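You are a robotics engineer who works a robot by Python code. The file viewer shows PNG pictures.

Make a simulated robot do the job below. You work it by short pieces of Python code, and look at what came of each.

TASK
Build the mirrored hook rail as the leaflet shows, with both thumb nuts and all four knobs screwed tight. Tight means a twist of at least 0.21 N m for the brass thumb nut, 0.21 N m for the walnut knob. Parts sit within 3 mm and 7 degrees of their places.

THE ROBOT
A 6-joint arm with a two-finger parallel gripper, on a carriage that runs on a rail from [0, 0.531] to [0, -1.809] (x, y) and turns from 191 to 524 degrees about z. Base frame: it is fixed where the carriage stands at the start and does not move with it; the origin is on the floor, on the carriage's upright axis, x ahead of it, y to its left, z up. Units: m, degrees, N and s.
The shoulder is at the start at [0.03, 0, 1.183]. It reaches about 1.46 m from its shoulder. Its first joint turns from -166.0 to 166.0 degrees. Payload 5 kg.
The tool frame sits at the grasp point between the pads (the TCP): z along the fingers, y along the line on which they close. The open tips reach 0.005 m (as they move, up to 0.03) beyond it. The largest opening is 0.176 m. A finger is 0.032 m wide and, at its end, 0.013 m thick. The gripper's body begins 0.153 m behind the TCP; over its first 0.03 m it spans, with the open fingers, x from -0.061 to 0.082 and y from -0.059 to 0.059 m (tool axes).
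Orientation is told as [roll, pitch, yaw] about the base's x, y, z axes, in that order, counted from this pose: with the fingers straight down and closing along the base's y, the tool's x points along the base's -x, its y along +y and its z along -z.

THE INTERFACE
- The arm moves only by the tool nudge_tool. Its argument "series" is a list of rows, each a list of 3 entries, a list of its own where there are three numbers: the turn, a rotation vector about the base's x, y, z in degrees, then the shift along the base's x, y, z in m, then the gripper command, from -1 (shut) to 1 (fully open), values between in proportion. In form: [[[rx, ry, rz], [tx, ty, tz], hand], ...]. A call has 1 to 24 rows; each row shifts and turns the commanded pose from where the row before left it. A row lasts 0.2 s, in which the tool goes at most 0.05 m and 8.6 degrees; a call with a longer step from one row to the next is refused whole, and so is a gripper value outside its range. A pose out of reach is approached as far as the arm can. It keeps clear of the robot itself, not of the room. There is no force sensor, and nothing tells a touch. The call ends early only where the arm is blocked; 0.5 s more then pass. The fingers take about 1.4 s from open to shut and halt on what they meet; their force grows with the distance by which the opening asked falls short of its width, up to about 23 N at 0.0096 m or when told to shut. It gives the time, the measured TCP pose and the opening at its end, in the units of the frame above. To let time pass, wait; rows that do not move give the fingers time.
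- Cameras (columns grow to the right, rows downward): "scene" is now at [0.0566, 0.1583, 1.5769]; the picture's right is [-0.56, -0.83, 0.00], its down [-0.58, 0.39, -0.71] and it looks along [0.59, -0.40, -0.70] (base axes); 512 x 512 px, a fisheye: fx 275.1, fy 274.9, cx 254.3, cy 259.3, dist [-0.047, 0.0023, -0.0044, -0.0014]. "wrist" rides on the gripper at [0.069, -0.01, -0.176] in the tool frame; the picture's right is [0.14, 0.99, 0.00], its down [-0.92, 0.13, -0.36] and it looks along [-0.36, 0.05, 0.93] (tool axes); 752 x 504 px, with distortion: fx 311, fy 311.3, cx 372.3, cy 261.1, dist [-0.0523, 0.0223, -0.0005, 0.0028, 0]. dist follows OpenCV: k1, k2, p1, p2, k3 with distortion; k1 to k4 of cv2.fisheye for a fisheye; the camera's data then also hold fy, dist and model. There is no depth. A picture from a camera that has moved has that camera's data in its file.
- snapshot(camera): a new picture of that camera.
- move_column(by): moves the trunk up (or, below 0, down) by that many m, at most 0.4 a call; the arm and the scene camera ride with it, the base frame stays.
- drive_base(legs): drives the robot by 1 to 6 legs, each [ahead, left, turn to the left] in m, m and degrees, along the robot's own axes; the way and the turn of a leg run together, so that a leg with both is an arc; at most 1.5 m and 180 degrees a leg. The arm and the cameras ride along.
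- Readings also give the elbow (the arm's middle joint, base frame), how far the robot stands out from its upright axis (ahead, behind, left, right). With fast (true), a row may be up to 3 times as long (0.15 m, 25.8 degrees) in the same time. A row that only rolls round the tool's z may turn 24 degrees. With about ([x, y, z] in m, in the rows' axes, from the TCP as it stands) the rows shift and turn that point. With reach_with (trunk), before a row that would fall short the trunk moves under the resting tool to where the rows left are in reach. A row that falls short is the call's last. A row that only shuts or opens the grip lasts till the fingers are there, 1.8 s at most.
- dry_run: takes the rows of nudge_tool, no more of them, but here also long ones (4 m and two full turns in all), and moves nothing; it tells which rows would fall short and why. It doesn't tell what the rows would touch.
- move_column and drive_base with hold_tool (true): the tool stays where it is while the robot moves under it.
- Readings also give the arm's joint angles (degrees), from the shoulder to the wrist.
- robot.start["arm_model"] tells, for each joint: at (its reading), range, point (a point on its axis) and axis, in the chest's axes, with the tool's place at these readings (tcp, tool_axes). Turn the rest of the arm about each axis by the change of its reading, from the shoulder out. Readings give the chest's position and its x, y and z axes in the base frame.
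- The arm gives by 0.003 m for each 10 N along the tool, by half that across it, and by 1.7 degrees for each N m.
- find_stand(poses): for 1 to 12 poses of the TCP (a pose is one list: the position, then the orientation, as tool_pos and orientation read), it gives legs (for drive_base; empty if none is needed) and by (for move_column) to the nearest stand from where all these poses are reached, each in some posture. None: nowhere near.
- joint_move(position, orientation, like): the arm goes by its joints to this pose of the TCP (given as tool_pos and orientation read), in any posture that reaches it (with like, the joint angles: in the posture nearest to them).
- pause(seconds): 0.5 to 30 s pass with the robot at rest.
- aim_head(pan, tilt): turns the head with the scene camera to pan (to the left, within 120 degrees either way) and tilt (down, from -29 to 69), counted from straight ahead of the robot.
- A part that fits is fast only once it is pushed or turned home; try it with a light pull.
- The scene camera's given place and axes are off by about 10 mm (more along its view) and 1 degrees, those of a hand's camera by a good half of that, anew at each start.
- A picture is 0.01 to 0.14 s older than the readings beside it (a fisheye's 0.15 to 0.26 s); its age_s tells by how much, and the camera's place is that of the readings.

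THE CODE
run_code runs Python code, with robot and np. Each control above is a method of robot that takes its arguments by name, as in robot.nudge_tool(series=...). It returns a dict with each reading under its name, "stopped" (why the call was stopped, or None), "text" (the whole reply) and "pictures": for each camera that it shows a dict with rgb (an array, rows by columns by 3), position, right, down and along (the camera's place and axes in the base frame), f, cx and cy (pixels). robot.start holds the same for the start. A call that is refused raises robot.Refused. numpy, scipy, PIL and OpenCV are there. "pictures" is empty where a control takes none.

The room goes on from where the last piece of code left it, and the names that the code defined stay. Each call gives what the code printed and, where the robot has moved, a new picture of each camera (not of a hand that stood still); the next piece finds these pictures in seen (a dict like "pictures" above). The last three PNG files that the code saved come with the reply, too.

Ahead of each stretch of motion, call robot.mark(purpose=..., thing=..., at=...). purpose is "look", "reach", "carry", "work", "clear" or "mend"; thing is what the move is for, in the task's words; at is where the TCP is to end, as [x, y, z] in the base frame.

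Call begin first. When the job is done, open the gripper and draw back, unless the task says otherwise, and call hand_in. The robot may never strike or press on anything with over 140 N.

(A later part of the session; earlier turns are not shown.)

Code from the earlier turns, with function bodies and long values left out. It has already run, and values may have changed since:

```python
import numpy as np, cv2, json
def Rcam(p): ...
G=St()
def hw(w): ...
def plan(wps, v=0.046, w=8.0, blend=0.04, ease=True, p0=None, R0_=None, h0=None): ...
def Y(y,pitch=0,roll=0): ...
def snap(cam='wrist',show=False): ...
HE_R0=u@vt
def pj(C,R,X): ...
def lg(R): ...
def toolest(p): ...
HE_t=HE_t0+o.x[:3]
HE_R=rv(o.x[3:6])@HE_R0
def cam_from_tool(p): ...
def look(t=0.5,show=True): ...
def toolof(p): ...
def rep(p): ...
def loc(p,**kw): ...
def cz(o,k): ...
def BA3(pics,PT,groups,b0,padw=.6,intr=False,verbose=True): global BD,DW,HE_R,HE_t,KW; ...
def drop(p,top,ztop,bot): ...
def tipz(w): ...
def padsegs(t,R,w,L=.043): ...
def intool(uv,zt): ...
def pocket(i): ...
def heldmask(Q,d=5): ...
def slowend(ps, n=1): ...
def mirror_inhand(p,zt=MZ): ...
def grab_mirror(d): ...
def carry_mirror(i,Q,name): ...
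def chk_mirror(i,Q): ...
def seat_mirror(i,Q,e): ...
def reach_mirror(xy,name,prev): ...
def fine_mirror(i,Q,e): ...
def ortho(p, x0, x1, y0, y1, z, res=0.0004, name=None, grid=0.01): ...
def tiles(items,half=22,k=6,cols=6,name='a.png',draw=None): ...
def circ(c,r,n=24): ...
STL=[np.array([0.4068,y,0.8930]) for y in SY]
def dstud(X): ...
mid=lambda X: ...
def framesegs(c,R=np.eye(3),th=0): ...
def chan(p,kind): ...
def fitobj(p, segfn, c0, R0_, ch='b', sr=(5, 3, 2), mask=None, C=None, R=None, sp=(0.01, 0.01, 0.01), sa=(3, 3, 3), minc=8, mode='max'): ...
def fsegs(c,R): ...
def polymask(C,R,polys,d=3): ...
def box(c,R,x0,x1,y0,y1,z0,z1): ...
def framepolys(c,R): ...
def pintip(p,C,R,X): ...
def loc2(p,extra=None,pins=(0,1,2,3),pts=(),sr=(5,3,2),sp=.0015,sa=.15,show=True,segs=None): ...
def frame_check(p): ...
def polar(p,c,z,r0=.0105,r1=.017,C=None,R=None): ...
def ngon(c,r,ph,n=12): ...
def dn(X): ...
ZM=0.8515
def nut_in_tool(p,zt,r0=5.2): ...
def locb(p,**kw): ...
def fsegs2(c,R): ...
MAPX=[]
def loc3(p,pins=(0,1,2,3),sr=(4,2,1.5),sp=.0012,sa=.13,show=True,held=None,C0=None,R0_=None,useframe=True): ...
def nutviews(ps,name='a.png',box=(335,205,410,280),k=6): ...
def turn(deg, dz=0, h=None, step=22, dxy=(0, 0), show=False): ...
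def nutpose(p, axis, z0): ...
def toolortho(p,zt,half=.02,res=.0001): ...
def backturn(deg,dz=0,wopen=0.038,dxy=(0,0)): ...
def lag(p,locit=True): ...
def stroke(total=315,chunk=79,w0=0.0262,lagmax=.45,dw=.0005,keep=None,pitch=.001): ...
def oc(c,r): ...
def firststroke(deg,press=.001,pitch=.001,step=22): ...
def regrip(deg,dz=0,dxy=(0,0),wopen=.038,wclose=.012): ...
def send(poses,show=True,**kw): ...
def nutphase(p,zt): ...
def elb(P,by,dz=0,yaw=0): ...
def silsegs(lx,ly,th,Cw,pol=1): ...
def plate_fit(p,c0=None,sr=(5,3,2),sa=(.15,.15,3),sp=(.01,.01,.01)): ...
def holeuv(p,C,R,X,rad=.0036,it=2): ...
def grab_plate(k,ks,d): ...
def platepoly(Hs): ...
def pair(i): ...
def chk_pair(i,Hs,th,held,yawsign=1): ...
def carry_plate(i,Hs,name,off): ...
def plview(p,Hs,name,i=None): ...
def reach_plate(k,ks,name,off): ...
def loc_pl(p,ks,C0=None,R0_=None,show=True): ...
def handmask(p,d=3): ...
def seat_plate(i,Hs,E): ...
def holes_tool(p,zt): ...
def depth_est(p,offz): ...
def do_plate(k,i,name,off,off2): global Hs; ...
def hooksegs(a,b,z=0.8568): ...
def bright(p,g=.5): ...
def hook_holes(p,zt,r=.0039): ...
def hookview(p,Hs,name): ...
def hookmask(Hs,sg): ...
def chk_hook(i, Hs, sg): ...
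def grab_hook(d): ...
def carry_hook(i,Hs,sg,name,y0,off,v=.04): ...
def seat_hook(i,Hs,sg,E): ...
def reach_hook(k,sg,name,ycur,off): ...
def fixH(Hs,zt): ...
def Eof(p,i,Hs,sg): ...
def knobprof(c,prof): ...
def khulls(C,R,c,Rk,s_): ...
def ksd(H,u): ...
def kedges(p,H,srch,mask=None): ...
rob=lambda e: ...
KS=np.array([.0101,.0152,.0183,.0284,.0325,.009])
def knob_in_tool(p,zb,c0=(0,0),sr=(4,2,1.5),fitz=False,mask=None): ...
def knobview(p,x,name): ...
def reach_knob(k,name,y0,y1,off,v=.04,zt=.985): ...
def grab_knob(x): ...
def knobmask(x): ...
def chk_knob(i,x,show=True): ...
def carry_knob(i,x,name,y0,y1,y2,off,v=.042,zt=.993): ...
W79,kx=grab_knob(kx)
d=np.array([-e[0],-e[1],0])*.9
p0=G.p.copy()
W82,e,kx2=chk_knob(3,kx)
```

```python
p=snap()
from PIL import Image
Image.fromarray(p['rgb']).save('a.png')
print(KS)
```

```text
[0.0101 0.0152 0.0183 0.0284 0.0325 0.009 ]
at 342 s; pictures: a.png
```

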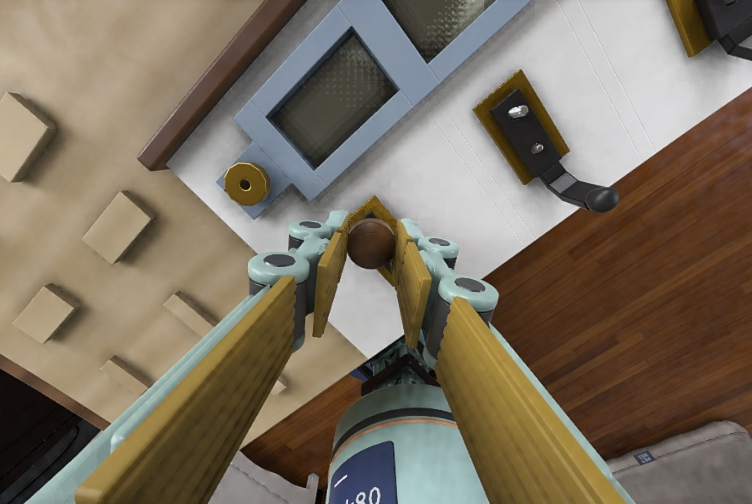

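```python
robot.mark(purpose='work',thing='first knob',at=[0.4068,-0.3293,0.924])
p0=G.W;p0['C'],p0['R']=cam_from_tool(p0)
t0,R0k=loc3(p0,pins=[],held=knobmask(kx))
firststroke(335,press=0.0003)
print(G.last['text'])
p,e,x2=chk_knob(3,kx);knobview(p,x2,'a.png');print('lag',np.degrees(lg(toolof(p)[1]@G.R.T)))
```

```text
loc [-1.2  0.  -1.6] [0.04 0.12 0.01] n 13 0 med 0.1 tool [ 0.407  -0.3298  0.929 ] ori [ -0.1    0.04 131.25] vs cmd [ 0.2  0.5 -0.3] [ 0.03 -0.1   0.24]
time_s: 346.2
tool_pos: [0.4076, -0.3292, 0.9282]
orientation: [-0.2, 0.3, 156.2]
grip_width: 0.0302
joint angles: [35.4, 29.9, 0.0, 143.9, 2.5, 6.0, 166.4]
elbow: [0.3259, -0.2778, 1.7236]
joints allow a turn about the tool's z of: [10.0, -340.0]
trunk travel left (down, up): [-0.15, 0.2]
robot x, y, heading: [0.0011, -0.0664, 0.6]
stands out: [0.491, 0.247, 0.829, 1.973]
chest position: [0.0006, -0.0678, 1.1825]
chest axes: [[1.0, 0.0067, -0.0001], [-0.0067, 1.0, -0.0001], [0.0001, 0.0001, 1.0]]
head pan, tilt: [-34.0, 44.7]
t 346.7 pos [0.4076, -0.3292, 0.9282] ori [-0.2, 0.3, 156.2] grip 0.0302 | err mm [0.8 1.1 0.2] deg [ 0.06 -0.36  0.2 ] q [35.4, 29.9, 0.0, 143.9, 2.6, 6.0, 166.3] stopped None wi 125
loc [ 0.3 -0.2 -0.6] [0.05 0.14 0.13] n 18 0 med 0.11 tool [ 0.4071 -0.3296  0.9278] ori [ -0.2    0.17 156.31] vs cmd [ 0.3  0.7 -0.3] [ 0.11 -0.24  0.3 ]
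knob in tool [-0.44 -0.2  44.06] foot-stud mm [ 0.18  0.19 -9.79]
lag [ 0.1099 -0.2391  0.3036]
at 347 s; pictures: scene, wrist, a.png
```

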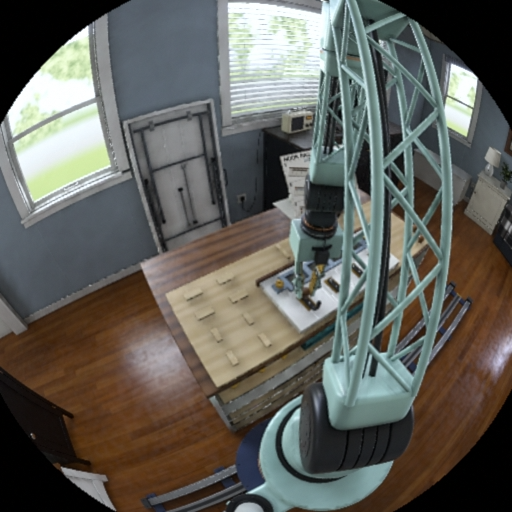

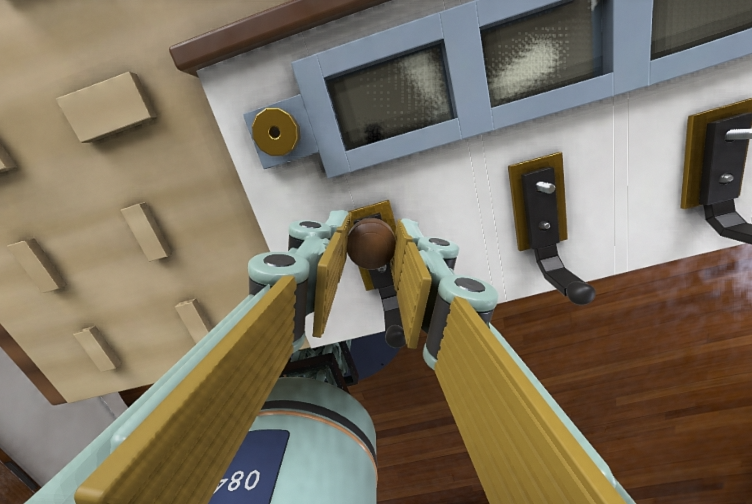

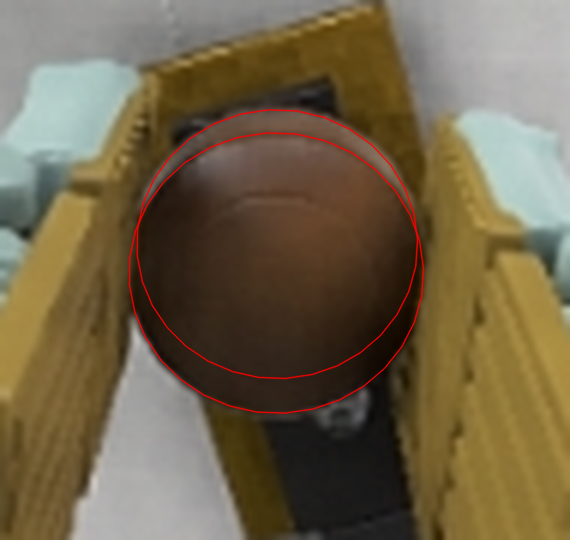

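```python
def kfree(p,i,show=True):
    # height of a knob that stands on stud i, from the picture (axis known)
    t,R=loc3(p,pins=[],held=knobmask(kx),show=False)
    S=STL[i];m=handmask(p,1);z=t[2]-kx[2];x=np.array([0,0,z])
    for srch in (3,2,1.5):
        xt=R.T@(np.array([S[0],S[1],z])-t)
        xx=knob_in_tool(p,xt[2],xt[:2],sr=(srch,))
        w=t+R@xx
        # slide along the view ray so that the knob's head lies on the stud's axis
        d=(w+[0,0,.023])-p['C'];s=-(w-S)[:2]@d[:2]/(d[:2]@d[:2]);z=(w+s*d)[2]
    if show: print(f'   tool z {t[2]:.4f} vs cmd {np.round((t-p["cp"])*1000,1)} lag {np.degrees(lg(R@p["cR"].T))[2]:.2f} grip {p["grip"]} knob foot depth {(S[2]-z)*1000:.2f} side {np.round((w+s*d-S)[:2]*1000,2)}')
    return z
kfree(p0,3);kfree(p,3)
p=regrip(335,dz=0.0008,wopen=.040,wclose=0.0);kfree(p,3)
turn(335,-0.001);p=look(show=False);kfree(p,3);print(G.last['joint angles'],G.last['orientation'],G.yaw)
```

```text
tool z 0.9290 vs cmd [ 0.2  0.5 -0.3] lag 0.24 grip 0.0306 knob foot depth 8.56 side [0.14 0.15]
   tool z 0.9278 vs cmd [ 0.3  0.7 -0.3] lag 0.30 grip 0.0302 knob foot depth 9.66 side [0.03 0.09]
regrip 0.0309 q7 -165.2
   tool z 0.9283 vs cmd [ 0.3  0.5 -0.5] lag 0.01 grip 0.0309 knob foot depth 9.44 side [0.1  0.11]
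   tool z 0.9269 vs cmd [ 0.3  0.7 -0.9] lag 0.08 grip 0.0309 knob foot depth 10.49 side [0.03 0.09]
[35.4, 30.0, 0.0, 143.8, 2.7, 6.1, 166.3] [-0.4, 0.3, 156.0] -204
at 357 s; pictures: scene, wrist
```

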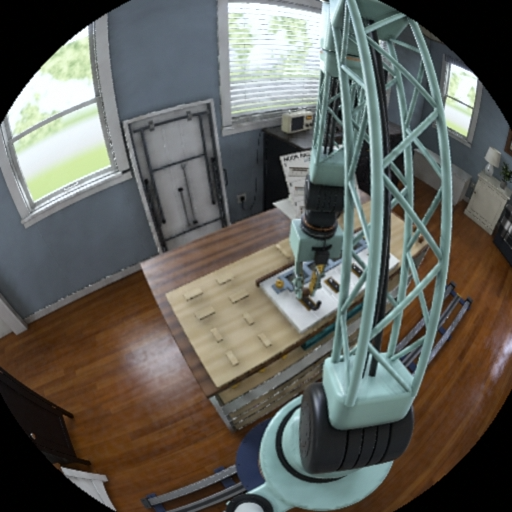

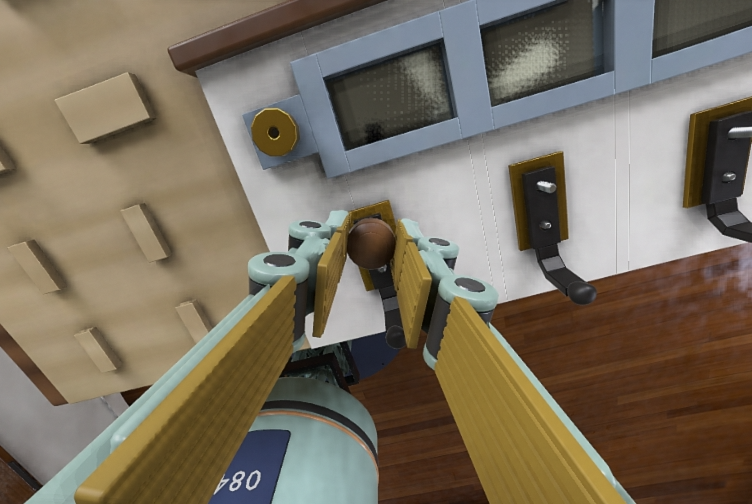

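```python
for n in range(2):
    p=regrip(335,dz=0.0003,wopen=.040,wclose=0.0);z0=kfree(p,3)
    turn(335,-0.001);p=look(show=False);z1=kfree(p,3);print(G.last['joint angles'],G.last['orientation'],G.yaw)
    if z0-z1<.0006: break
knobview(p,knob_in_tool(p,toolof(p)[0][2]-z1,(0,0)),'a.png')
```

```text
regrip 0.0308 q7 -164.0
   tool z 0.9268 vs cmd [ 0.4  0.4 -1.3] lag 0.27 grip 0.0308 knob foot depth 10.44 side [0.06 0.06]
   tool z 0.9259 vs cmd [ 0.6  0.7 -1.2] lag -0.11 grip 0.0308 knob foot depth 11.60 side [0.03 0.1 ]
[35.2, 30.1, 0.0, 143.8, 0.6, 6.1, 168.8] [0.0, 0.1, 155.8] -204
regrip 0.0307 q7 -167.4
   tool z 0.9261 vs cmd [ 0.4  0.3 -1.4] lag 0.28 grip 0.0307 knob foot depth 11.12 side [0.18 0.19]
   tool z 0.9251 vs cmd [ 0.4  0.7 -1.3] lag 0.07 grip 0.0307 knob foot depth 12.20 side [0.09 0.26]
[35.4, 30.2, 0.0, 143.9, 2.5, 5.8, 166.6] [-0.3, 0.2, 156.0] -204
at 378 s; pictures: scene, wrist, a.png
```

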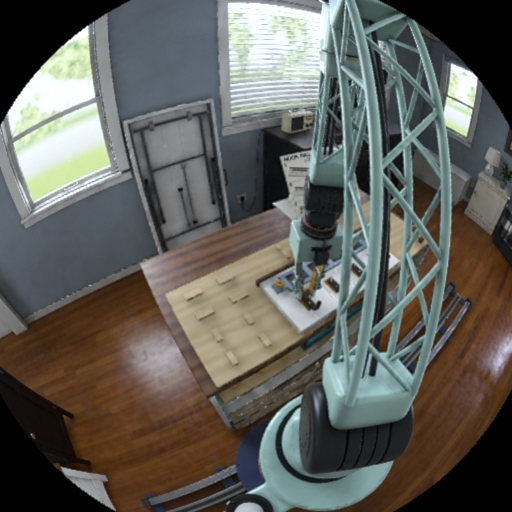

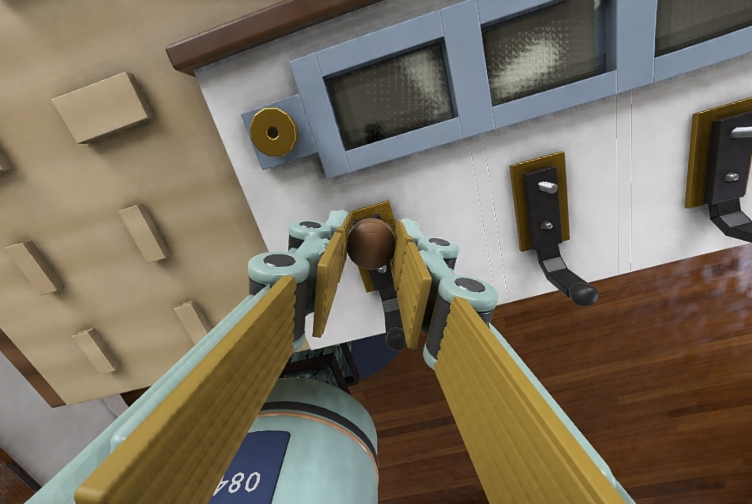

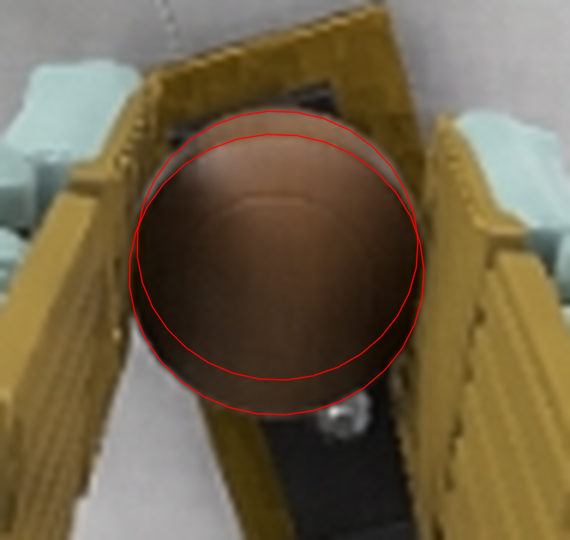

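```python
p=regrip(335,dz=0.0003,wopen=.040,wclose=0.0);z0=kfree(p,3)
turn(335,-0.001);p=look(show=False);z1=kfree(p,3);print(G.last['joint angles'],G.last['orientation'],G.yaw)
knobview(p,knob_in_tool(p,toolof(p)[0][2]-z1,(0,0)),'a.png')
```

```text
regrip 0.0308 q7 -163.9
   tool z 0.9255 vs cmd [ 0.3  0.6 -1.2] lag 0.31 grip 0.0308 knob foot depth 12.18 side [0.08 0.09]
   tool z 0.9244 vs cmd [ 0.   0.9 -1.3] lag 0.12 grip 0.0308 knob foot depth 12.88 side [0.06 0.19]
[35.3, 30.3, 0.0, 143.9, 1.6, 5.7, 167.5] [-0.1, 0.2, 156.0] -204
at 389 s; pictures: scene, wrist, a.png
```

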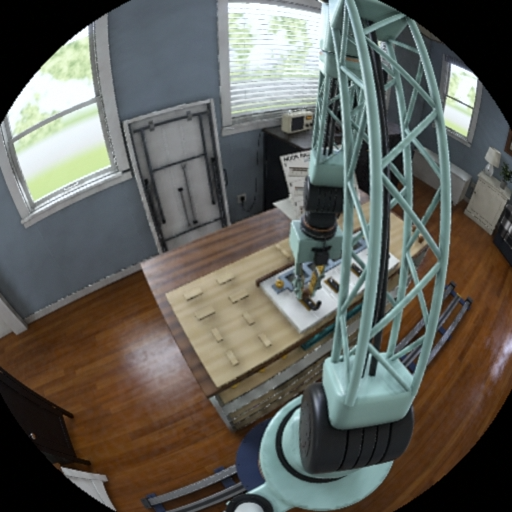

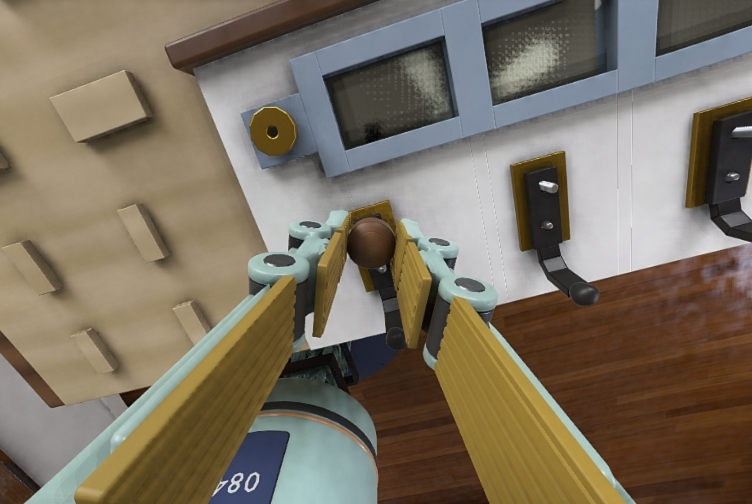

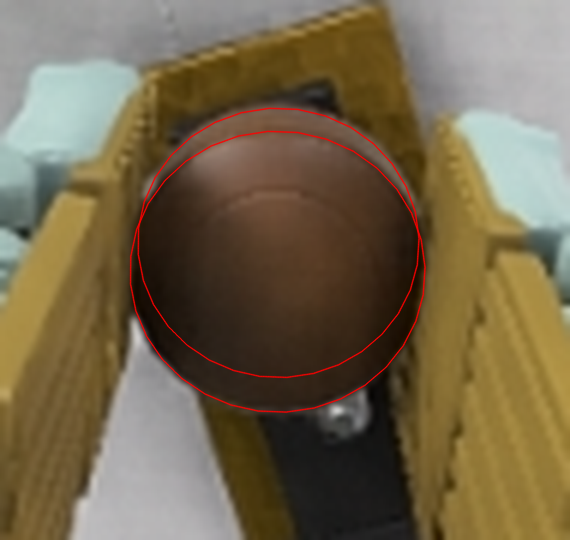

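```python
import cv2
ws=[q for q in G.pics[120:] if q['cam']=='wrist']
print([(q['t'],q['grip']) for q in ws])
T=[]
for q in ws:
    c=q['rgb'][205:285,330:415].astype(float)
    c=np.clip((c/255)**.6*255,0,255).astype(np.uint8)
    c=cv2.resize(c,None,fx=4,fy=4,interpolation=cv2.INTER_CUBIC);cv2.putText(c,str(q['t']),(5,20),0,.6,(255,255,0),2);T.append(c)
while len(T)%4:T.append(T[0]*0)
Image.fromarray(np.vstack([np.hstack(T[i:i+4]) for i in range(0,len(T),4)])).save('a.png')
```

```text
[(329.0, 0.0474), (330.6, 0.0306), (338.9, 0.0306), (340.7, 0.0306), (341.8, 0.0306), (341.8, 0.0306), (346.7, 0.0302), (352.1, 0.0309), (357.0, 0.0309), (362.6, 0.0308), (367.5, 0.0308), (373.5, 0.0307), (378.4, 0.0307), (384.1, 0.0308), (389.1, 0.0308)]
at 389 s; pictures: a.png
```

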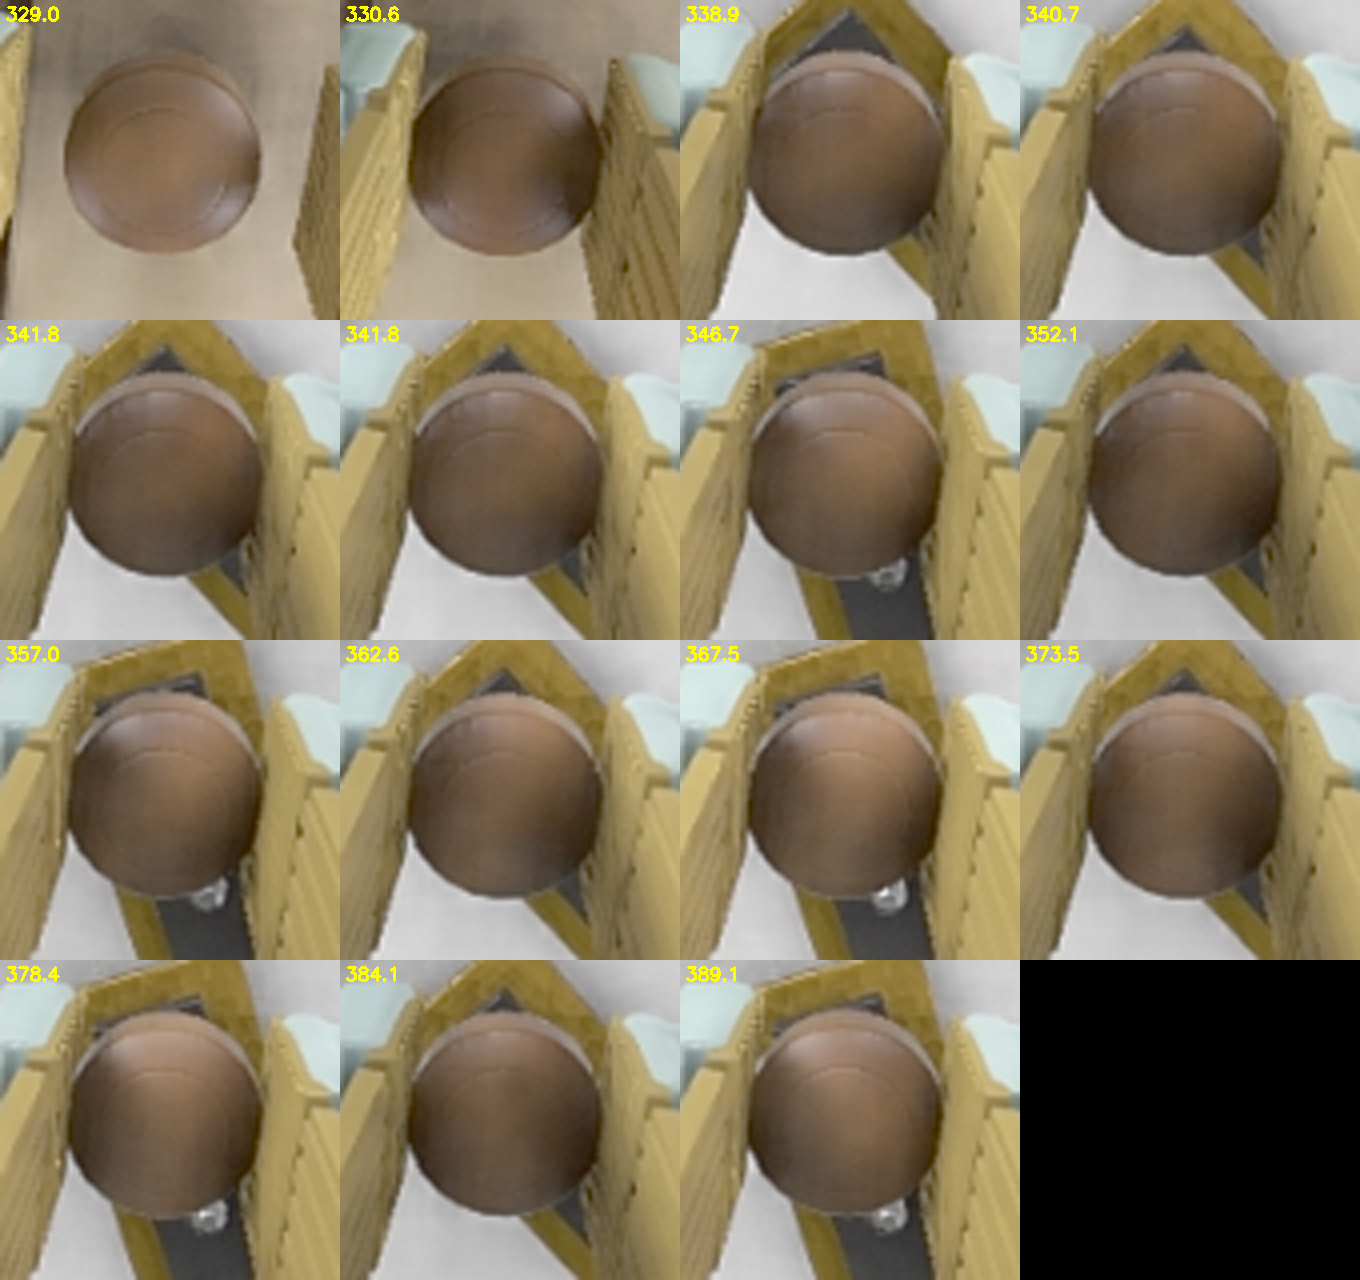

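```python
from scipy.ndimage import gaussian_filter, map_coordinates
def ktex(q,xk=None,N=72,rs=np.linspace(.002,.0128,14)):
    # polar log-brightness on the knob's top, in tool axes
    if xk is None: xk=knob_in_tool(q,.044,(0,0))
    g=np.log(q['rgb'].astype(float)[...,0]+3)
    th=np.arange(N)*2*np.pi/N;out=[]
    for r in rs:
        h=KS[4] if r<KS[5] else KS[4]-(KS[4]-KS[3])*((r-KS[5])/(KS[1]-KS[5]))
        X=np.c_[xk[0]+r*np.cos(th),xk[1]+r*np.sin(th),np.full(N,xk[2]-h)]
        uv=pj(HE_t,HE_R,X);out.append(map_coordinates(g,[uv[:,1],uv[:,0]],order=1))
    return np.array(out)
St=[ws[i] for i in (5,7,9,11,13)];En=[ws[i] for i in (6,8,10,12,14)]
TS=np.array([ktex(q) for q in St]);TE=np.array([ktex(q) for q in En])
def dm(T): 
    T=T-T.mean(2,keepdims=True);return T-T.mean(0)
a,b=dm(TS),dm(TE)
for i in range(5):
    print([round(float(np.corrcoef(a[i].ravel(),b[j].ravel())[0,1]),2) for j in range(5)])
im=np.vstack([np.hstack([a[i],np.zeros((14,4)),b[i]]) for i in range(5)])
Image.fromarray(cv2.resize(np.clip(128+im*900,0,255).astype(np.uint8),None,fx=8,fy=8,interpolation=cv2.INTER_NEAREST)).save('a.png')
```

```text
[0.9, 0.37, -0.61, -0.9, 0.16]
[0.64, 0.8, 0.03, -0.75, -0.42]
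[-0.37, 0.46, 0.78, 0.27, -0.7]
[-0.8, -0.53, 0.4, 0.9, -0.0]
[-0.54, -0.81, -0.17, 0.6, 0.56]
at 389 s; pictures: a.png
```

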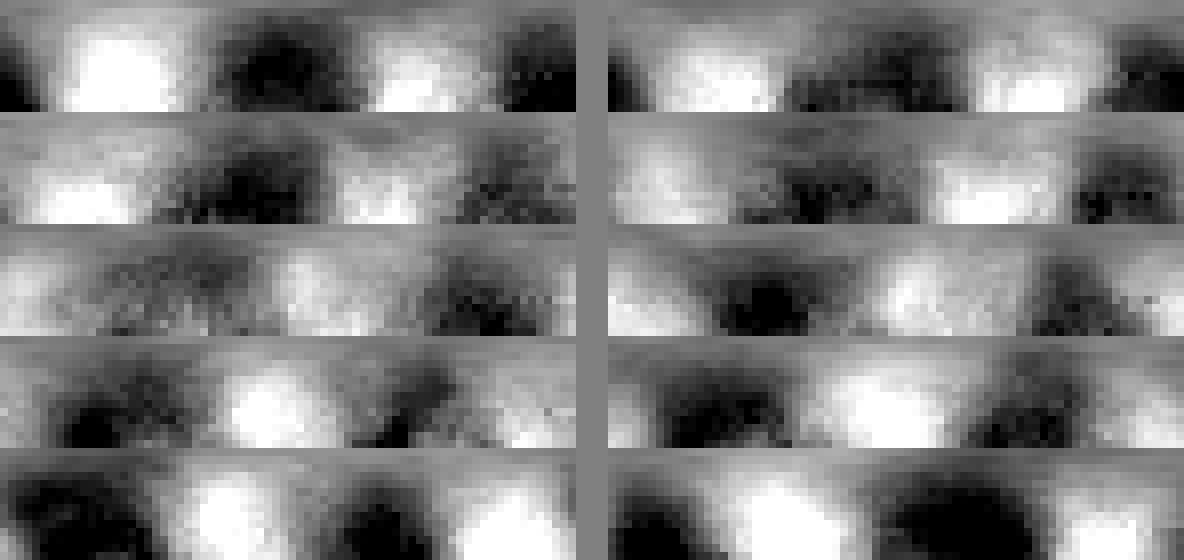

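```python
def harm(T,M=(1,2,3,4)):
    F=np.fft.fft(T,axis=-1)/T.shape[-1];return F[...,list(M)]
M=np.array([1,2,3,4]);HS,HEn=harm(TS),harm(TE)
# start pictures: pattern shifts by s per stroke
def fitAL(H,ph):
    A=np.zeros(H.shape[1:],complex);L=A.copy();res=0
    for j,m in enumerate(M):
        D=np.c_[np.ones(len(ph)),np.exp(-1j*m*np.radians(ph))]
        c,*_=np.linalg.lstsq(D,H[:,:,j],rcond=None);L[:,j],A[:,j]=c;res+=np.sum(np.abs(D@c-H[:,:,j])**2)
    return L,A,res
for s in (-35,-30,-25,-20,-15,25): print(s,fitAL(HS,np.arange(5)*s)[2],fitAL(HEn[:4],np.arange(4)*s)[2])
LS,AS,_=fitAL(HS,np.arange(5)*-25.)
print(np.round(np.abs(AS[[3,7,11]]),3),np.round(np.abs(LS[[3,7,11]]),3))
LE=np.mean([HEn[k]-AS*np.exp(-1j*M*np.radians(-25*k)) for k in range(4)],0)
def phase(H,L,A):
    ph=np.arange(-180,180,1.);c=np.array([np.sum(np.abs(H-L-A*np.exp(-1j*M*np.radians(f)))**2) for f in ph]);i=c.argmin();j=(i+180)%360
    return ph[i],round(c[i],4),round(c[max(j-15,0):j+15].min(),4)
print([phase(h,LS,AS) for h in HS]);print([phase(h,LE,AS) for h in HEn])
```

```text
-35 0.03377746938007523 0.008913551863162486
-30 0.01642039161069668 0.00501916267449357
-25 0.010227944853080874 0.004215469928421046
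-20 0.012475403904576656 0.006002395145423418
-15 0.020065878470535328 0.009629180710125727
25 0.1454794222446517 0.06772277090654891
[[0.026 0.029 0.002 0.003]
 [0.026 0.057 0.005 0.005]
 [0.018 0.075 0.008 0.004]] [[0.039 0.023 0.002 0.002]
 [0.083 0.081 0.014 0.01 ]
 [0.138 0.168 0.02  0.012]]
[(np.float64(-2.0), np.float64(0.0004), np.float64(0.0305)), (np.float64(-24.0), np.float64(0.0027), np.float64(0.0416)), (np.float64(-49.0), np.float64(0.0028), np.float64(0.0298)), (np.float64(-76.0), np.float64(0.002), np.float64(0.0295)), (np.float64(-99.0), np.float64(0.002), np.float64(0.0355))]
[(np.float64(-1.0), np.float64(0.0027), np.float64(0.0401)), (np.float64(-26.0), np.float64(0.0022), np.float64(0.0406)), (np.float64(-51.0), np.float64(0.0019), np.float64(0.0351)), (np.float64(-75.0), np.float64(0.0062), np.float64(0.018)), (np.float64(49.0), np.float64(0.0113), np.float64(0.064))]
at 389 s; pictures: none, as the robot has not moved
```

```python
for i,q in enumerate(G.pics):
    if q['cam']=='wrist' and 0.024<q['grip']<0.0315 and q['tp'][2]<.94:
        l1=np.degrees(lg(q['tR']@q['cR'].T))[2]
        l2=np.degrees(lg(toolof(q)[1]@q['cR'].T))[2] if 'R' in q else np.nan
        l3=np.degrees(lg(Rcam(q)@HE_R0.T@q['cR'].T))[2]
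        print(i,q['t'],q['grip'],np.round(q['tp'],3),'yaw',round(np.degrees(np.arctan2(-q['cR'][0,1],q['cR'][1,1]))),'lag read %.2f cam %.2f loc %.2f'%(l1,l3,l2))
```

```text
39 78.7 0.0273 [ 0.527 -0.812  0.886] yaw 90 lag read 0.10 cam 0.13 loc 0.11
40 81.3 0.0273 [ 0.486 -0.728  0.927] yaw 110 lag read -0.00 cam -0.00 loc 0.05
41 82.8 0.0273 [ 0.488 -0.728  0.922] yaw 110 lag read 0.00 cam 0.00 loc 0.05
42 83.8 0.0262 [ 0.488 -0.729  0.918] yaw 110 lag read 0.00 cam 0.05 loc 0.08
43 85.9 0.0262 [ 0.487 -0.726  0.918] yaw 20 lag read -0.40 cam -0.40 loc -0.51
44 88.2 0.0262 [ 0.489 -0.725  0.918] yaw -90 lag read -0.20 cam -0.14 loc -0.24
45 90.6 0.0262 [ 0.489 -0.728  0.917] yaw 140 lag read -0.20 cam -0.17 loc -0.21
47 101.4 0.0262 [ 0.489 -0.728  0.918] yaw 140 lag read 0.00 cam -0.13 loc -0.14
49 111.5 0.026 [ 0.489 -0.728  0.916] yaw 140 lag read -0.40 cam -0.41 loc -0.44
50 117.0 0.0261 [ 0.488 -0.727  0.915] yaw 95 lag read -0.30 cam -0.14 loc nan
51 118.5 0.0261 [ 0.486 -0.728  0.914] yaw 16 lag read -0.30 cam -0.42 loc -0.36
52 119.9 0.0261 [ 0.487 -0.727  0.915] yaw -63 lag read -0.20 cam -0.31 loc -0.32
53 121.3 0.0261 [ 0.489 -0.728  0.913] yaw -142 lag read -0.30 cam -0.34 loc -0.36
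54 122.7 0.0261 [ 0.489 -0.728  0.914] yaw 140 lag read -0.20 cam -0.33 loc -0.29
55 128.3 0.026 [ 0.488 -0.729  0.915] yaw 95 lag read 0.00 cam 0.05 loc nan
56 129.8 0.026 [ 0.487 -0.728  0.916] yaw 16 lag read -0.30 cam -0.29 loc -0.36
57 131.3 0.026 [ 0.487 -0.726  0.914] yaw -63 lag read -0.50 cam -0.40 loc -0.59
58 132.7 0.0278 [ 0.486 -0.728  0.914] yaw -142 lag read -0.50 cam -0.39 loc -0.36
61 139.5 0.0275 [ 0.681 -0.874  0.886] yaw -68 lag read -0.00 cam 0.04 loc 0.02
62 146.9 0.0275 [ 0.487 -0.292  0.926] yaw 130 lag read -0.20 cam -0.09 loc 0.00
63 148.6 0.0275 [ 0.486 -0.291  0.918] yaw 130 lag read -0.20 cam -0.02 loc -0.02
64 153.3 0.0272 [ 0.488 -0.292  0.917] yaw 160 lag read -0.10 cam -0.20 loc -0.07
65 159.1 0.0276 [ 0.486 -0.292  0.916] yaw 138 lag read -0.00 cam 0.14 loc nan
66 164.0 0.0259 [ 0.486 -0.291  0.915] yaw 160 lag read -0.40 cam -0.22 loc -0.28
67 169.8 0.0279 [ 0.488 -0.291  0.914] yaw 130 lag read 0.10 cam 0.03 loc nan
68 174.6 0.0258 [ 0.486 -0.292  0.911] yaw 160 lag read 0.10 cam 0.01 loc 0.05
69 180.3 0.0276 [ 0.487 -0.291  0.912] yaw 130 lag read -0.00 cam 0.18 loc nan
70 185.2 0.0276 [ 0.487 -0.291  0.913] yaw 160 lag read -0.20 cam -0.32 loc -0.16
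71 190.8 0.0258 [ 0.488 -0.292  0.915] yaw 100 lag read -0.30 cam -0.12 loc -0.14
72 191.8 0.0258 [ 0.488 -0.292  0.914] yaw 60 lag read -0.00 cam -0.10 loc -0.00
73 192.8 0.0258 [ 0.488 -0.292  0.914] yaw 20 lag read -0.20 cam -0.35 loc -0.15
74 193.8 0.0258 [ 0.488 -0.292  0.914] yaw -20 lag read -0.10 cam -0.24 loc -0.09
75 194.8 0.0258 [ 0.488 -0.292  0.914] yaw -60 lag read 0.20 cam 0.15 loc 0.31
76 195.4 0.0261 [ 0.487 -0.291  0.915] yaw -72 lag read 0.30 cam 0.33 loc 0.39
77 196.0 0.0279 [ 0.487 -0.291  0.914] yaw -84 lag read 0.30 cam 0.25 loc 0.31
121 330.6 0.0306 [ 0.332 -0.816  0.896] yaw -90 lag read -0.00 cam -0.03 loc -0.02
123 340.7 0.0306 [ 0.408 -0.33   0.931] yaw 131 lag read 0.30 cam 0.23 loc 0.25
124 341.8 0.0306 [ 0.409 -0.33   0.93 ] yaw 131 lag read 0.30 cam 0.17 loc 0.24
125 341.8 0.0306 [ 0.409 -0.33   0.93 ] yaw 131 lag read 0.30 cam 0.17 loc 0.24
126 346.7 0.0302 [ 0.408 -0.329  0.928] yaw 156 lag read 0.20 cam 0.15 loc 0.30
127 352.1 0.0309 [ 0.408 -0.33   0.928] yaw 131 lag read -0.00 cam -0.05 loc 0.01
128 357.0 0.0309 [ 0.408 -0.331  0.928] yaw 156 lag read -0.00 cam -0.04 loc 0.08
129 362.6 0.0308 [ 0.408 -0.33   0.927] yaw 131 lag read 0.19 cam 0.21 loc 0.27
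130 367.5 0.0308 [ 0.409 -0.33   0.926] yaw 156 lag read -0.20 cam -0.24 loc -0.11
131 373.5 0.0307 [ 0.409 -0.33   0.926] yaw 131 lag read 0.20 cam 0.28 loc 0.28
132 378.4 0.0307 [ 0.408 -0.33   0.926] yaw 156 lag read -0.00 cam -0.08 loc 0.07
133 384.1 0.0308 [ 0.408 -0.33   0.925] yaw 131 lag read 0.19 cam 0.31 loc 0.31
134 389.1 0.0308 [ 0.408 -0.33   0.925] yaw 156 lag read -0.00 cam -0.06 loc 0.12
at 389 s; pictures: none, as the robot has not moved
```

```python
ph=np.arange(-180,180,10.)
for k in (2,3,4):
    print(k,[ (int(f),round(float(np.sum(np.abs(HEn[k]-LE-AS*np.exp(-1j*M*np.radians(f)))**2)),3)) for f in ph])
# the pattern alone in every picture
Lfull_S=np.mean([TS[k]-np.real(2*(AS*np.exp(-1j*M*np.radians(-25*k)))@np.exp(1j*np.outer(M,np.arange(72)*2*np.pi/72))) for k in range(5)],0)
Lfull_E=np.mean([TE[k]-np.real(2*(AS*np.exp(-1j*M*np.radians(-25*k)))@np.exp(1j*np.outer(M,np.arange(72)*2*np.pi/72))) for k in range(4)],0)
def z(T): return T-T.mean(1,keepdims=True)
im=np.vstack([np.hstack([z(TS[i]-Lfull_S),np.zeros((14,4)),z(TE[i]-Lfull_E)]) for i in range(5)])
Image.fromarray(cv2.resize(np.clip(128+im*600,0,255).astype(np.uint8),None,fx=8,fy=8,interpolation=cv2.INTER_NEAREST)).save('a.png')
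```

```text
2 [(-180, 0.128), (-170, 0.152), (-160, 0.17), (-150, 0.18), (-140, 0.182), (-130, 0.173), (-120, 0.156), (-110, 0.132), (-100, 0.102), (-90, 0.072), (-80, 0.044), (-70, 0.021), (-60, 0.006), (-50, 0.002), (-40, 0.008), (-30, 0.025), (-20, 0.049), (-10, 0.078), (0, 0.109), (10, 0.138), (20, 0.162), (30, 0.177), (40, 0.183), (50, 0.179), (60, 0.166), (70, 0.145), (80, 0.12), (90, 0.094), (100, 0.07), (110, 0.05), (120, 0.038), (130, 0.035), (140, 0.041), (150, 0.056), (160, 0.077), (170, 0.102)]
3 [(-180, 0.149), (-170, 0.157), (-160, 0.157), (-150, 0.149), (-140, 0.133), (-130, 0.111), (-120, 0.085), (-110, 0.059), (-100, 0.035), (-90, 0.017), (-80, 0.008), (-70, 0.007), (-60, 0.017), (-50, 0.035), (-40, 0.059), (-30, 0.087), (-20, 0.114), (-10, 0.137), (0, 0.154), (10, 0.163), (20, 0.163), (30, 0.154), (40, 0.138), (50, 0.116), (60, 0.092), (70, 0.067), (80, 0.045), (90, 0.028), (100, 0.019), (110, 0.019), (120, 0.027), (130, 0.043), (140, 0.064), (150, 0.089), (160, 0.113), (170, 0.134)]
4 [(-180, 0.149), (-170, 0.125), (-160, 0.102), (-150, 0.082), (-140, 0.069), (-130, 0.064), (-120, 0.067), (-110, 0.079), (-100, 0.096), (-90, 0.117), (-80, 0.14), (-70, 0.16), (-60, 0.176), (-50, 0.186), (-40, 0.188), (-30, 0.181), (-20, 0.166), (-10, 0.144), (0, 0.116), (10, 0.085), (20, 0.056), (30, 0.032), (40, 0.016), (50, 0.011), (60, 0.018), (70, 0.035), (80, 0.06), (90, 0.091), (100, 0.123), (110, 0.152), (120, 0.176), (130, 0.192), (140, 0.199), (150, 0.197), (160, 0.187), (170, 0.171)]
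at 389 s; pictures: a.png
```

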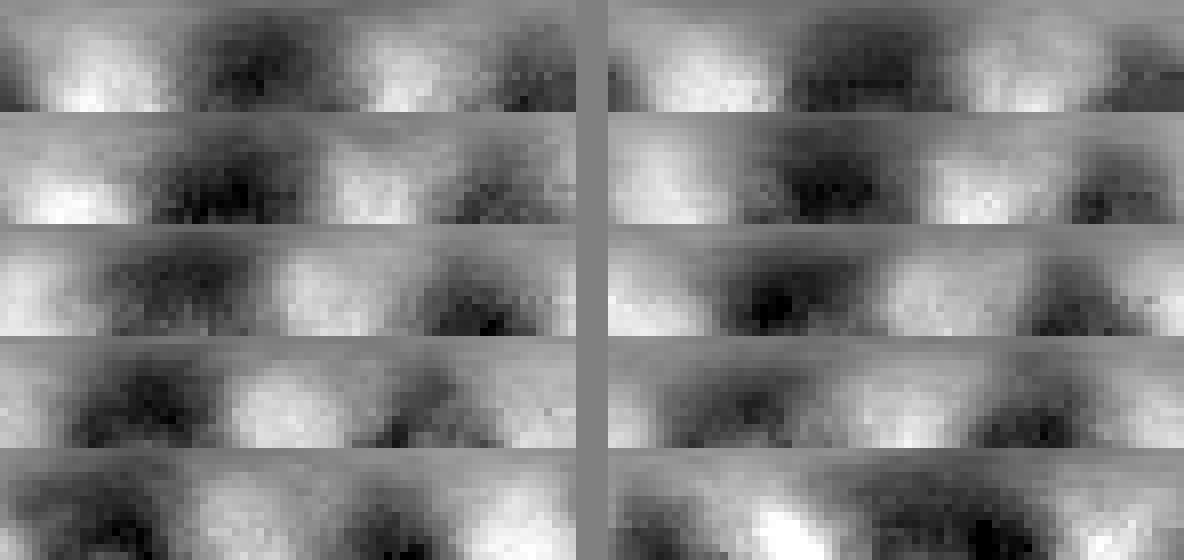

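```python
p=regrip(45,dz=0.0003,wopen=.040,wclose=0.0);kfree(p,3);print(phase(harm(ktex(p)),LE,AS))
fin=[p]
for a in (15,15,15):
    r=turn(a,0,step=8);o=r['orientation'];p=snap();fin.append(p);print('read lag',round((o[2]-G.yaw+180)%360-180,2),r['joint angles']);kfree(p,3);print(phase(harm(ktex(p)),LE,AS))
```

```text
regrip 0.0306 q7 121.8
   tool z 0.9243 vs cmd [ 0.1  1.  -1.8] lag 0.51 grip 0.0306 knob foot depth 12.70 side [-0.12  0.24]
(np.float64(-106.0), np.float64(0.0328), np.float64(0.0686))
read lag 0.7 [35.4, 30.3, 0.0, 143.7, 2.4, 6.2, 136.0]
   tool z 0.9245 vs cmd [ 0.4  0.9 -1.5] lag 0.79 grip 0.0306 knob foot depth 12.51 side [-0.08  0.38]
(np.float64(-105.0), np.float64(0.0183), np.float64(0.0618))
read lag 0.4 [35.5, 30.2, 0.0, 144.0, 4.2, 5.5, 149.2]
   tool z 0.9244 vs cmd [-0.1  0.9 -1.7] lag 0.69 grip 0.0306 knob foot depth 12.65 side [-0.   -0.08]
(np.float64(63.0), np.float64(0.0347), np.float64(0.0431))
read lag 0.3 [35.4, 30.2, 0.0, 143.8, 2.2, 5.9, 166.5]
   tool z 0.9247 vs cmd [ 0.4  0.7 -1.3] lag 0.44 grip 0.0306 knob foot depth 12.72 side [0.09 0.26]
(np.float64(52.0), np.float64(0.0111), np.float64(0.054))
at 395 s; pictures: scene, wrist
```

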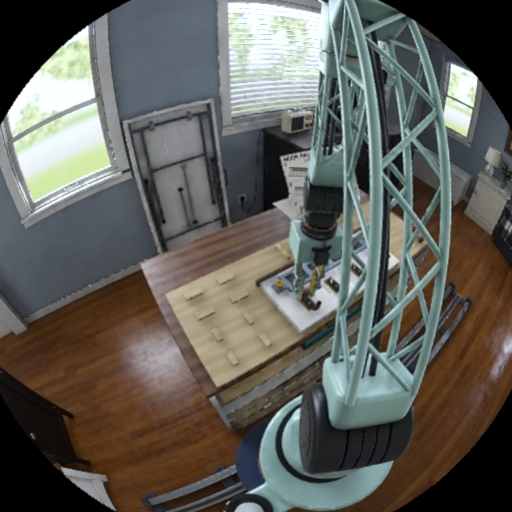

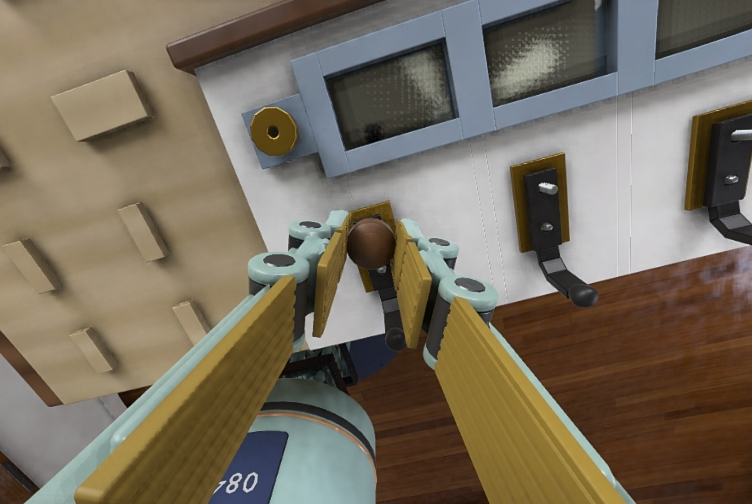

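```python
p=snap();print(G.last['time_s'],G.last['orientation'],G.last['joint angles'],p.get('age_s'));kfree(p,3)
print([ (q['t'],q.get('age_s')) for q in fin])
print(robot.start['arm_model'])
```

```text
394.7 [-0.2, 0.1, 156.3] [35.4, 30.2, 0.0, 143.8, 2.2, 5.9, 166.5] 0.036
   tool z 0.9247 vs cmd [ 0.4  0.7 -1.3] lag 0.44 grip 0.0306 knob foot depth 12.77 side [0.1 0.3]
[(391.8, 0.027), (392.8, 0.034), (393.7, 0.035), (394.7, 0.036)]
{'at': [91.89, 25.36, 0.0, 98.8, 0.0, 55.84, -91.89], 'range': [[-164.0, 164.0], [-84.0, 118.0], [0.0, 0.0], [2.0, 147.0], [-164.0, 164.0], [-115.0, 115.0], [-172.0, 172.0]], 'point': [[0.03, 0.0, -0.178], [0.03, 0.0, 0.0], [0.0272, -0.0834, 0.1761], [0.0195, -0.3187, 0.5677], [0.0145, -0.4684, 0.5205], [0.0058, -0.733, 0.3409], [0.0058, -0.733, 0.2709]], 'axis': [[0.0, 0.0, -1.0], [0.9995, -0.0331, 0.0], [0.0, 0.0, 0.0], [0.9995, -0.0331, 0.0], [-0.0273, -0.827, -0.5615], [0.9995, -0.033, 0.0], [0.0, 0.0, -1.0]], 'slides': [False, False, False, False, False, False, False], 'tcp': [0.0057, -0.733, 0.0079], 'tool_axes': [[-1.0, 0.0, 0.0], [0.0, 1.0, 0.0], [0.0, 0.0, -1.0]]}
at 395 s; pictures: none, as the robot has not moved
```

```python
robot.mark(purpose='clear',thing='first knob',at=[0.4068,-0.3293,0.96])
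pa=p
r=send([(G.p,G.R,hw(.040))],show=False);p=snap();print(r['time_s'],r['orientation'],r['joint angles']);kfree(p,3);print(phase(harm(ktex(p)),LE,AS))
print(np.degrees(lg(toolof(p)[1]@toolof(pa)[1].T)))
```

```text
395.5 [-0.2, -0.1, 156.2] [35.4, 30.3, 0.0, 143.7, 2.1, 6.2, 166.7]
   tool z 0.9247 vs cmd [ 0.3  0.3 -1.3] lag 0.32 grip 0.0392 knob foot depth 12.49 side [0.11 0.32]
(np.float64(42.0), np.float64(0.0716), np.float64(0.1371))
[ 0.1646  0.2506 -0.1269]
at 396 s; pictures: scene, wrist
```

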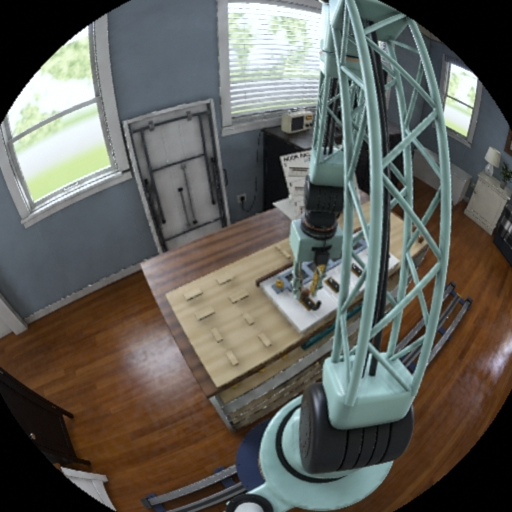

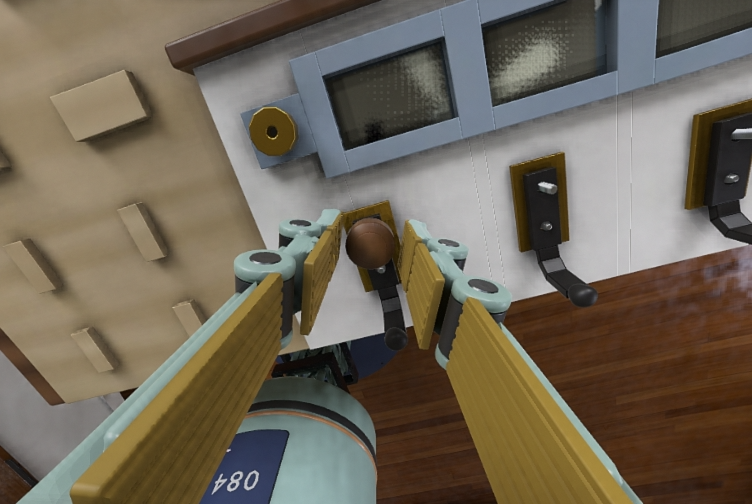

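```python
print(G.yaw,G.p)
p,x=reach_knob(1,'second knob',-204,-45,np.array([.0004,0,-.001]));G.yaw=-45
Image.fromarray(p['rgb']).save('a.png')
```

```text
-204 [ 0.4068 -0.3303  0.926 ]
t 402.4 pos [0.404, -0.9599, 0.8957] ori [-0.2, 0.1, -44.8] grip 0.048 | err mm [ 1.5 -0.1 -0.8] deg [-0.07  0.21  0.2 ] q [67.6, 57.9, 0.0, 71.2, -0.1, 51.0, -22.3] stopped None wi 140
knob in tool [-0.1976 -0.9557 44.018 ] free z [ 0.2022 -0.9917 42.9109]
at 402 s; pictures: scene, wrist, c.png, a.png
```

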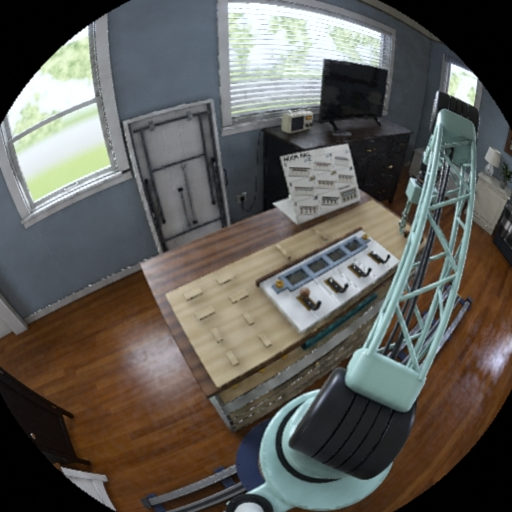

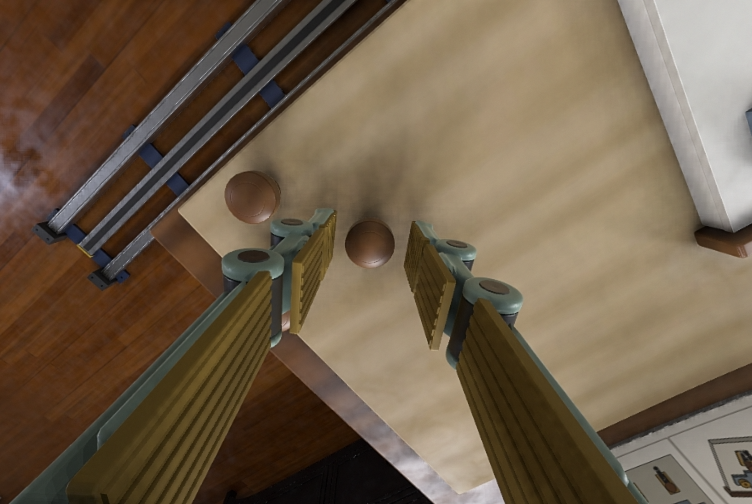

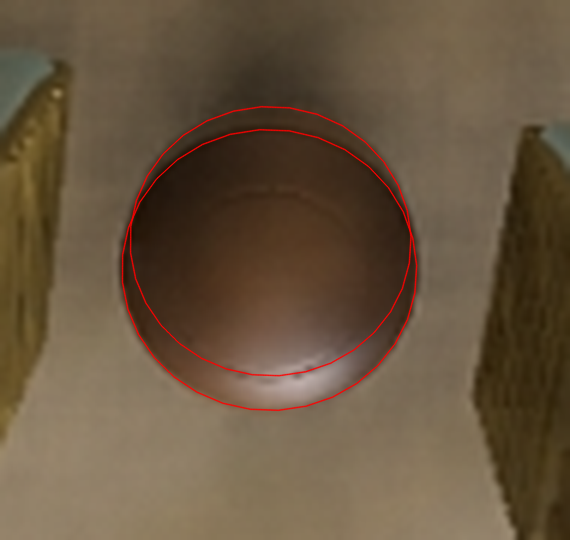

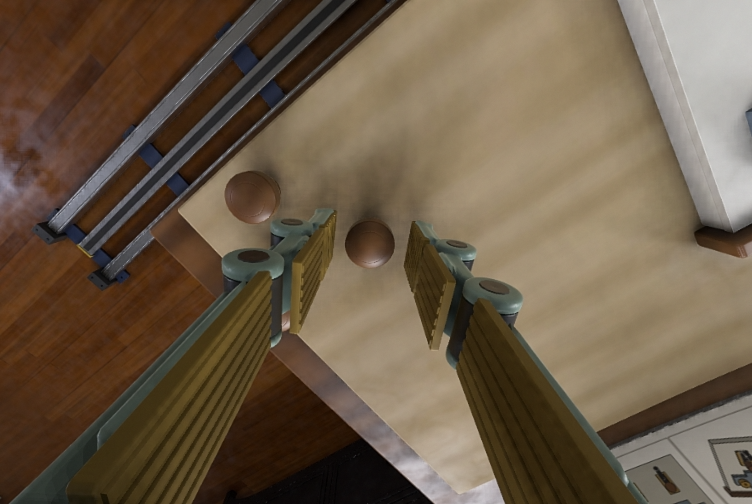

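```python
p,kx=grab_knob(x)
```

```text
t 404.1 pos [0.4025, -0.9603, 0.8959] ori [-0.2, 0.1, -44.8] grip 0.0308 | err mm [ 0.4  0.1 -0.6] deg [-0.07  0.21  0.2 ] q [67.7, 57.9, 0.0, 71.0, -0.1, 51.1, -22.3] stopped None wi 141
knob in tool [ 0.0796 -0.274  43.9148]
at 404 s; pictures: scene, wrist, b.png
```

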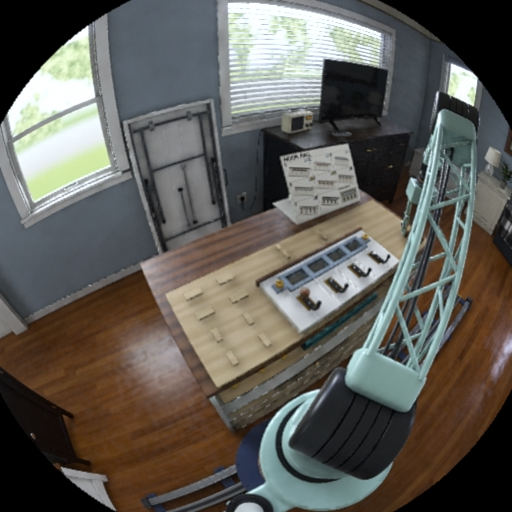

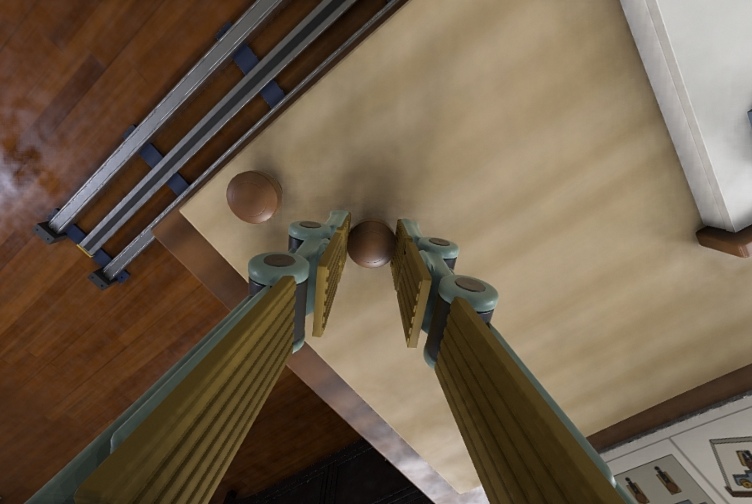

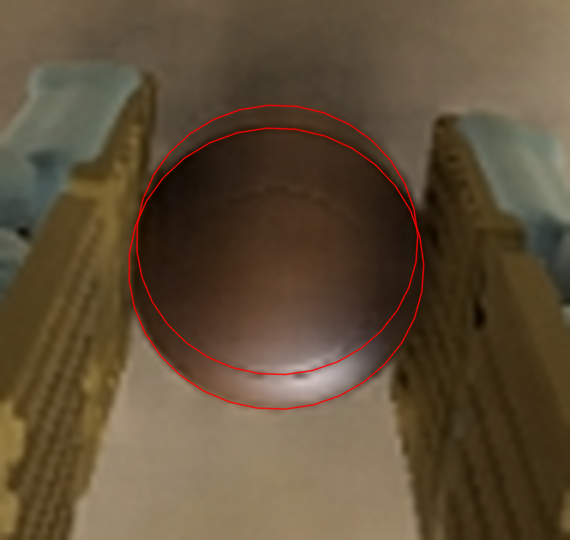

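```python
print(len(MAPX),np.array(MAPX[-1]).shape)
p,e,kx2=carry_knob(2,kx,'second knob',-45,110,120,np.array([.0002,-.0003,-.0007]))
```

```text
10 (8, 3)
20
t 410.5 pos [0.4079, -0.4481, 0.9398] ori [0.0, 0.3, 120.1] grip 0.0308 | err mm [ 1.6  1.  -1.3] deg [-0.26 -0.15  0.1 ] q [45.7, 30.9, 0.0, 134.3, -0.1, 14.6, -165.2] stopped None wi 142
loc [-0.5 -0.8  0.3] [0.12 0.17 0.05] n 18 0 med 0.14 tool [ 0.4069 -0.4489  0.9401] ori [  0.05   0.08 120.11] vs cmd [ 0.6  0.1 -1. ] [-0.1  -0.    0.11]
knob in tool [ 0.24 -0.14 43.91] foot-stud mm [0.38 0.14 2.73]
at 411 s; pictures: scene, wrist, a.png
```

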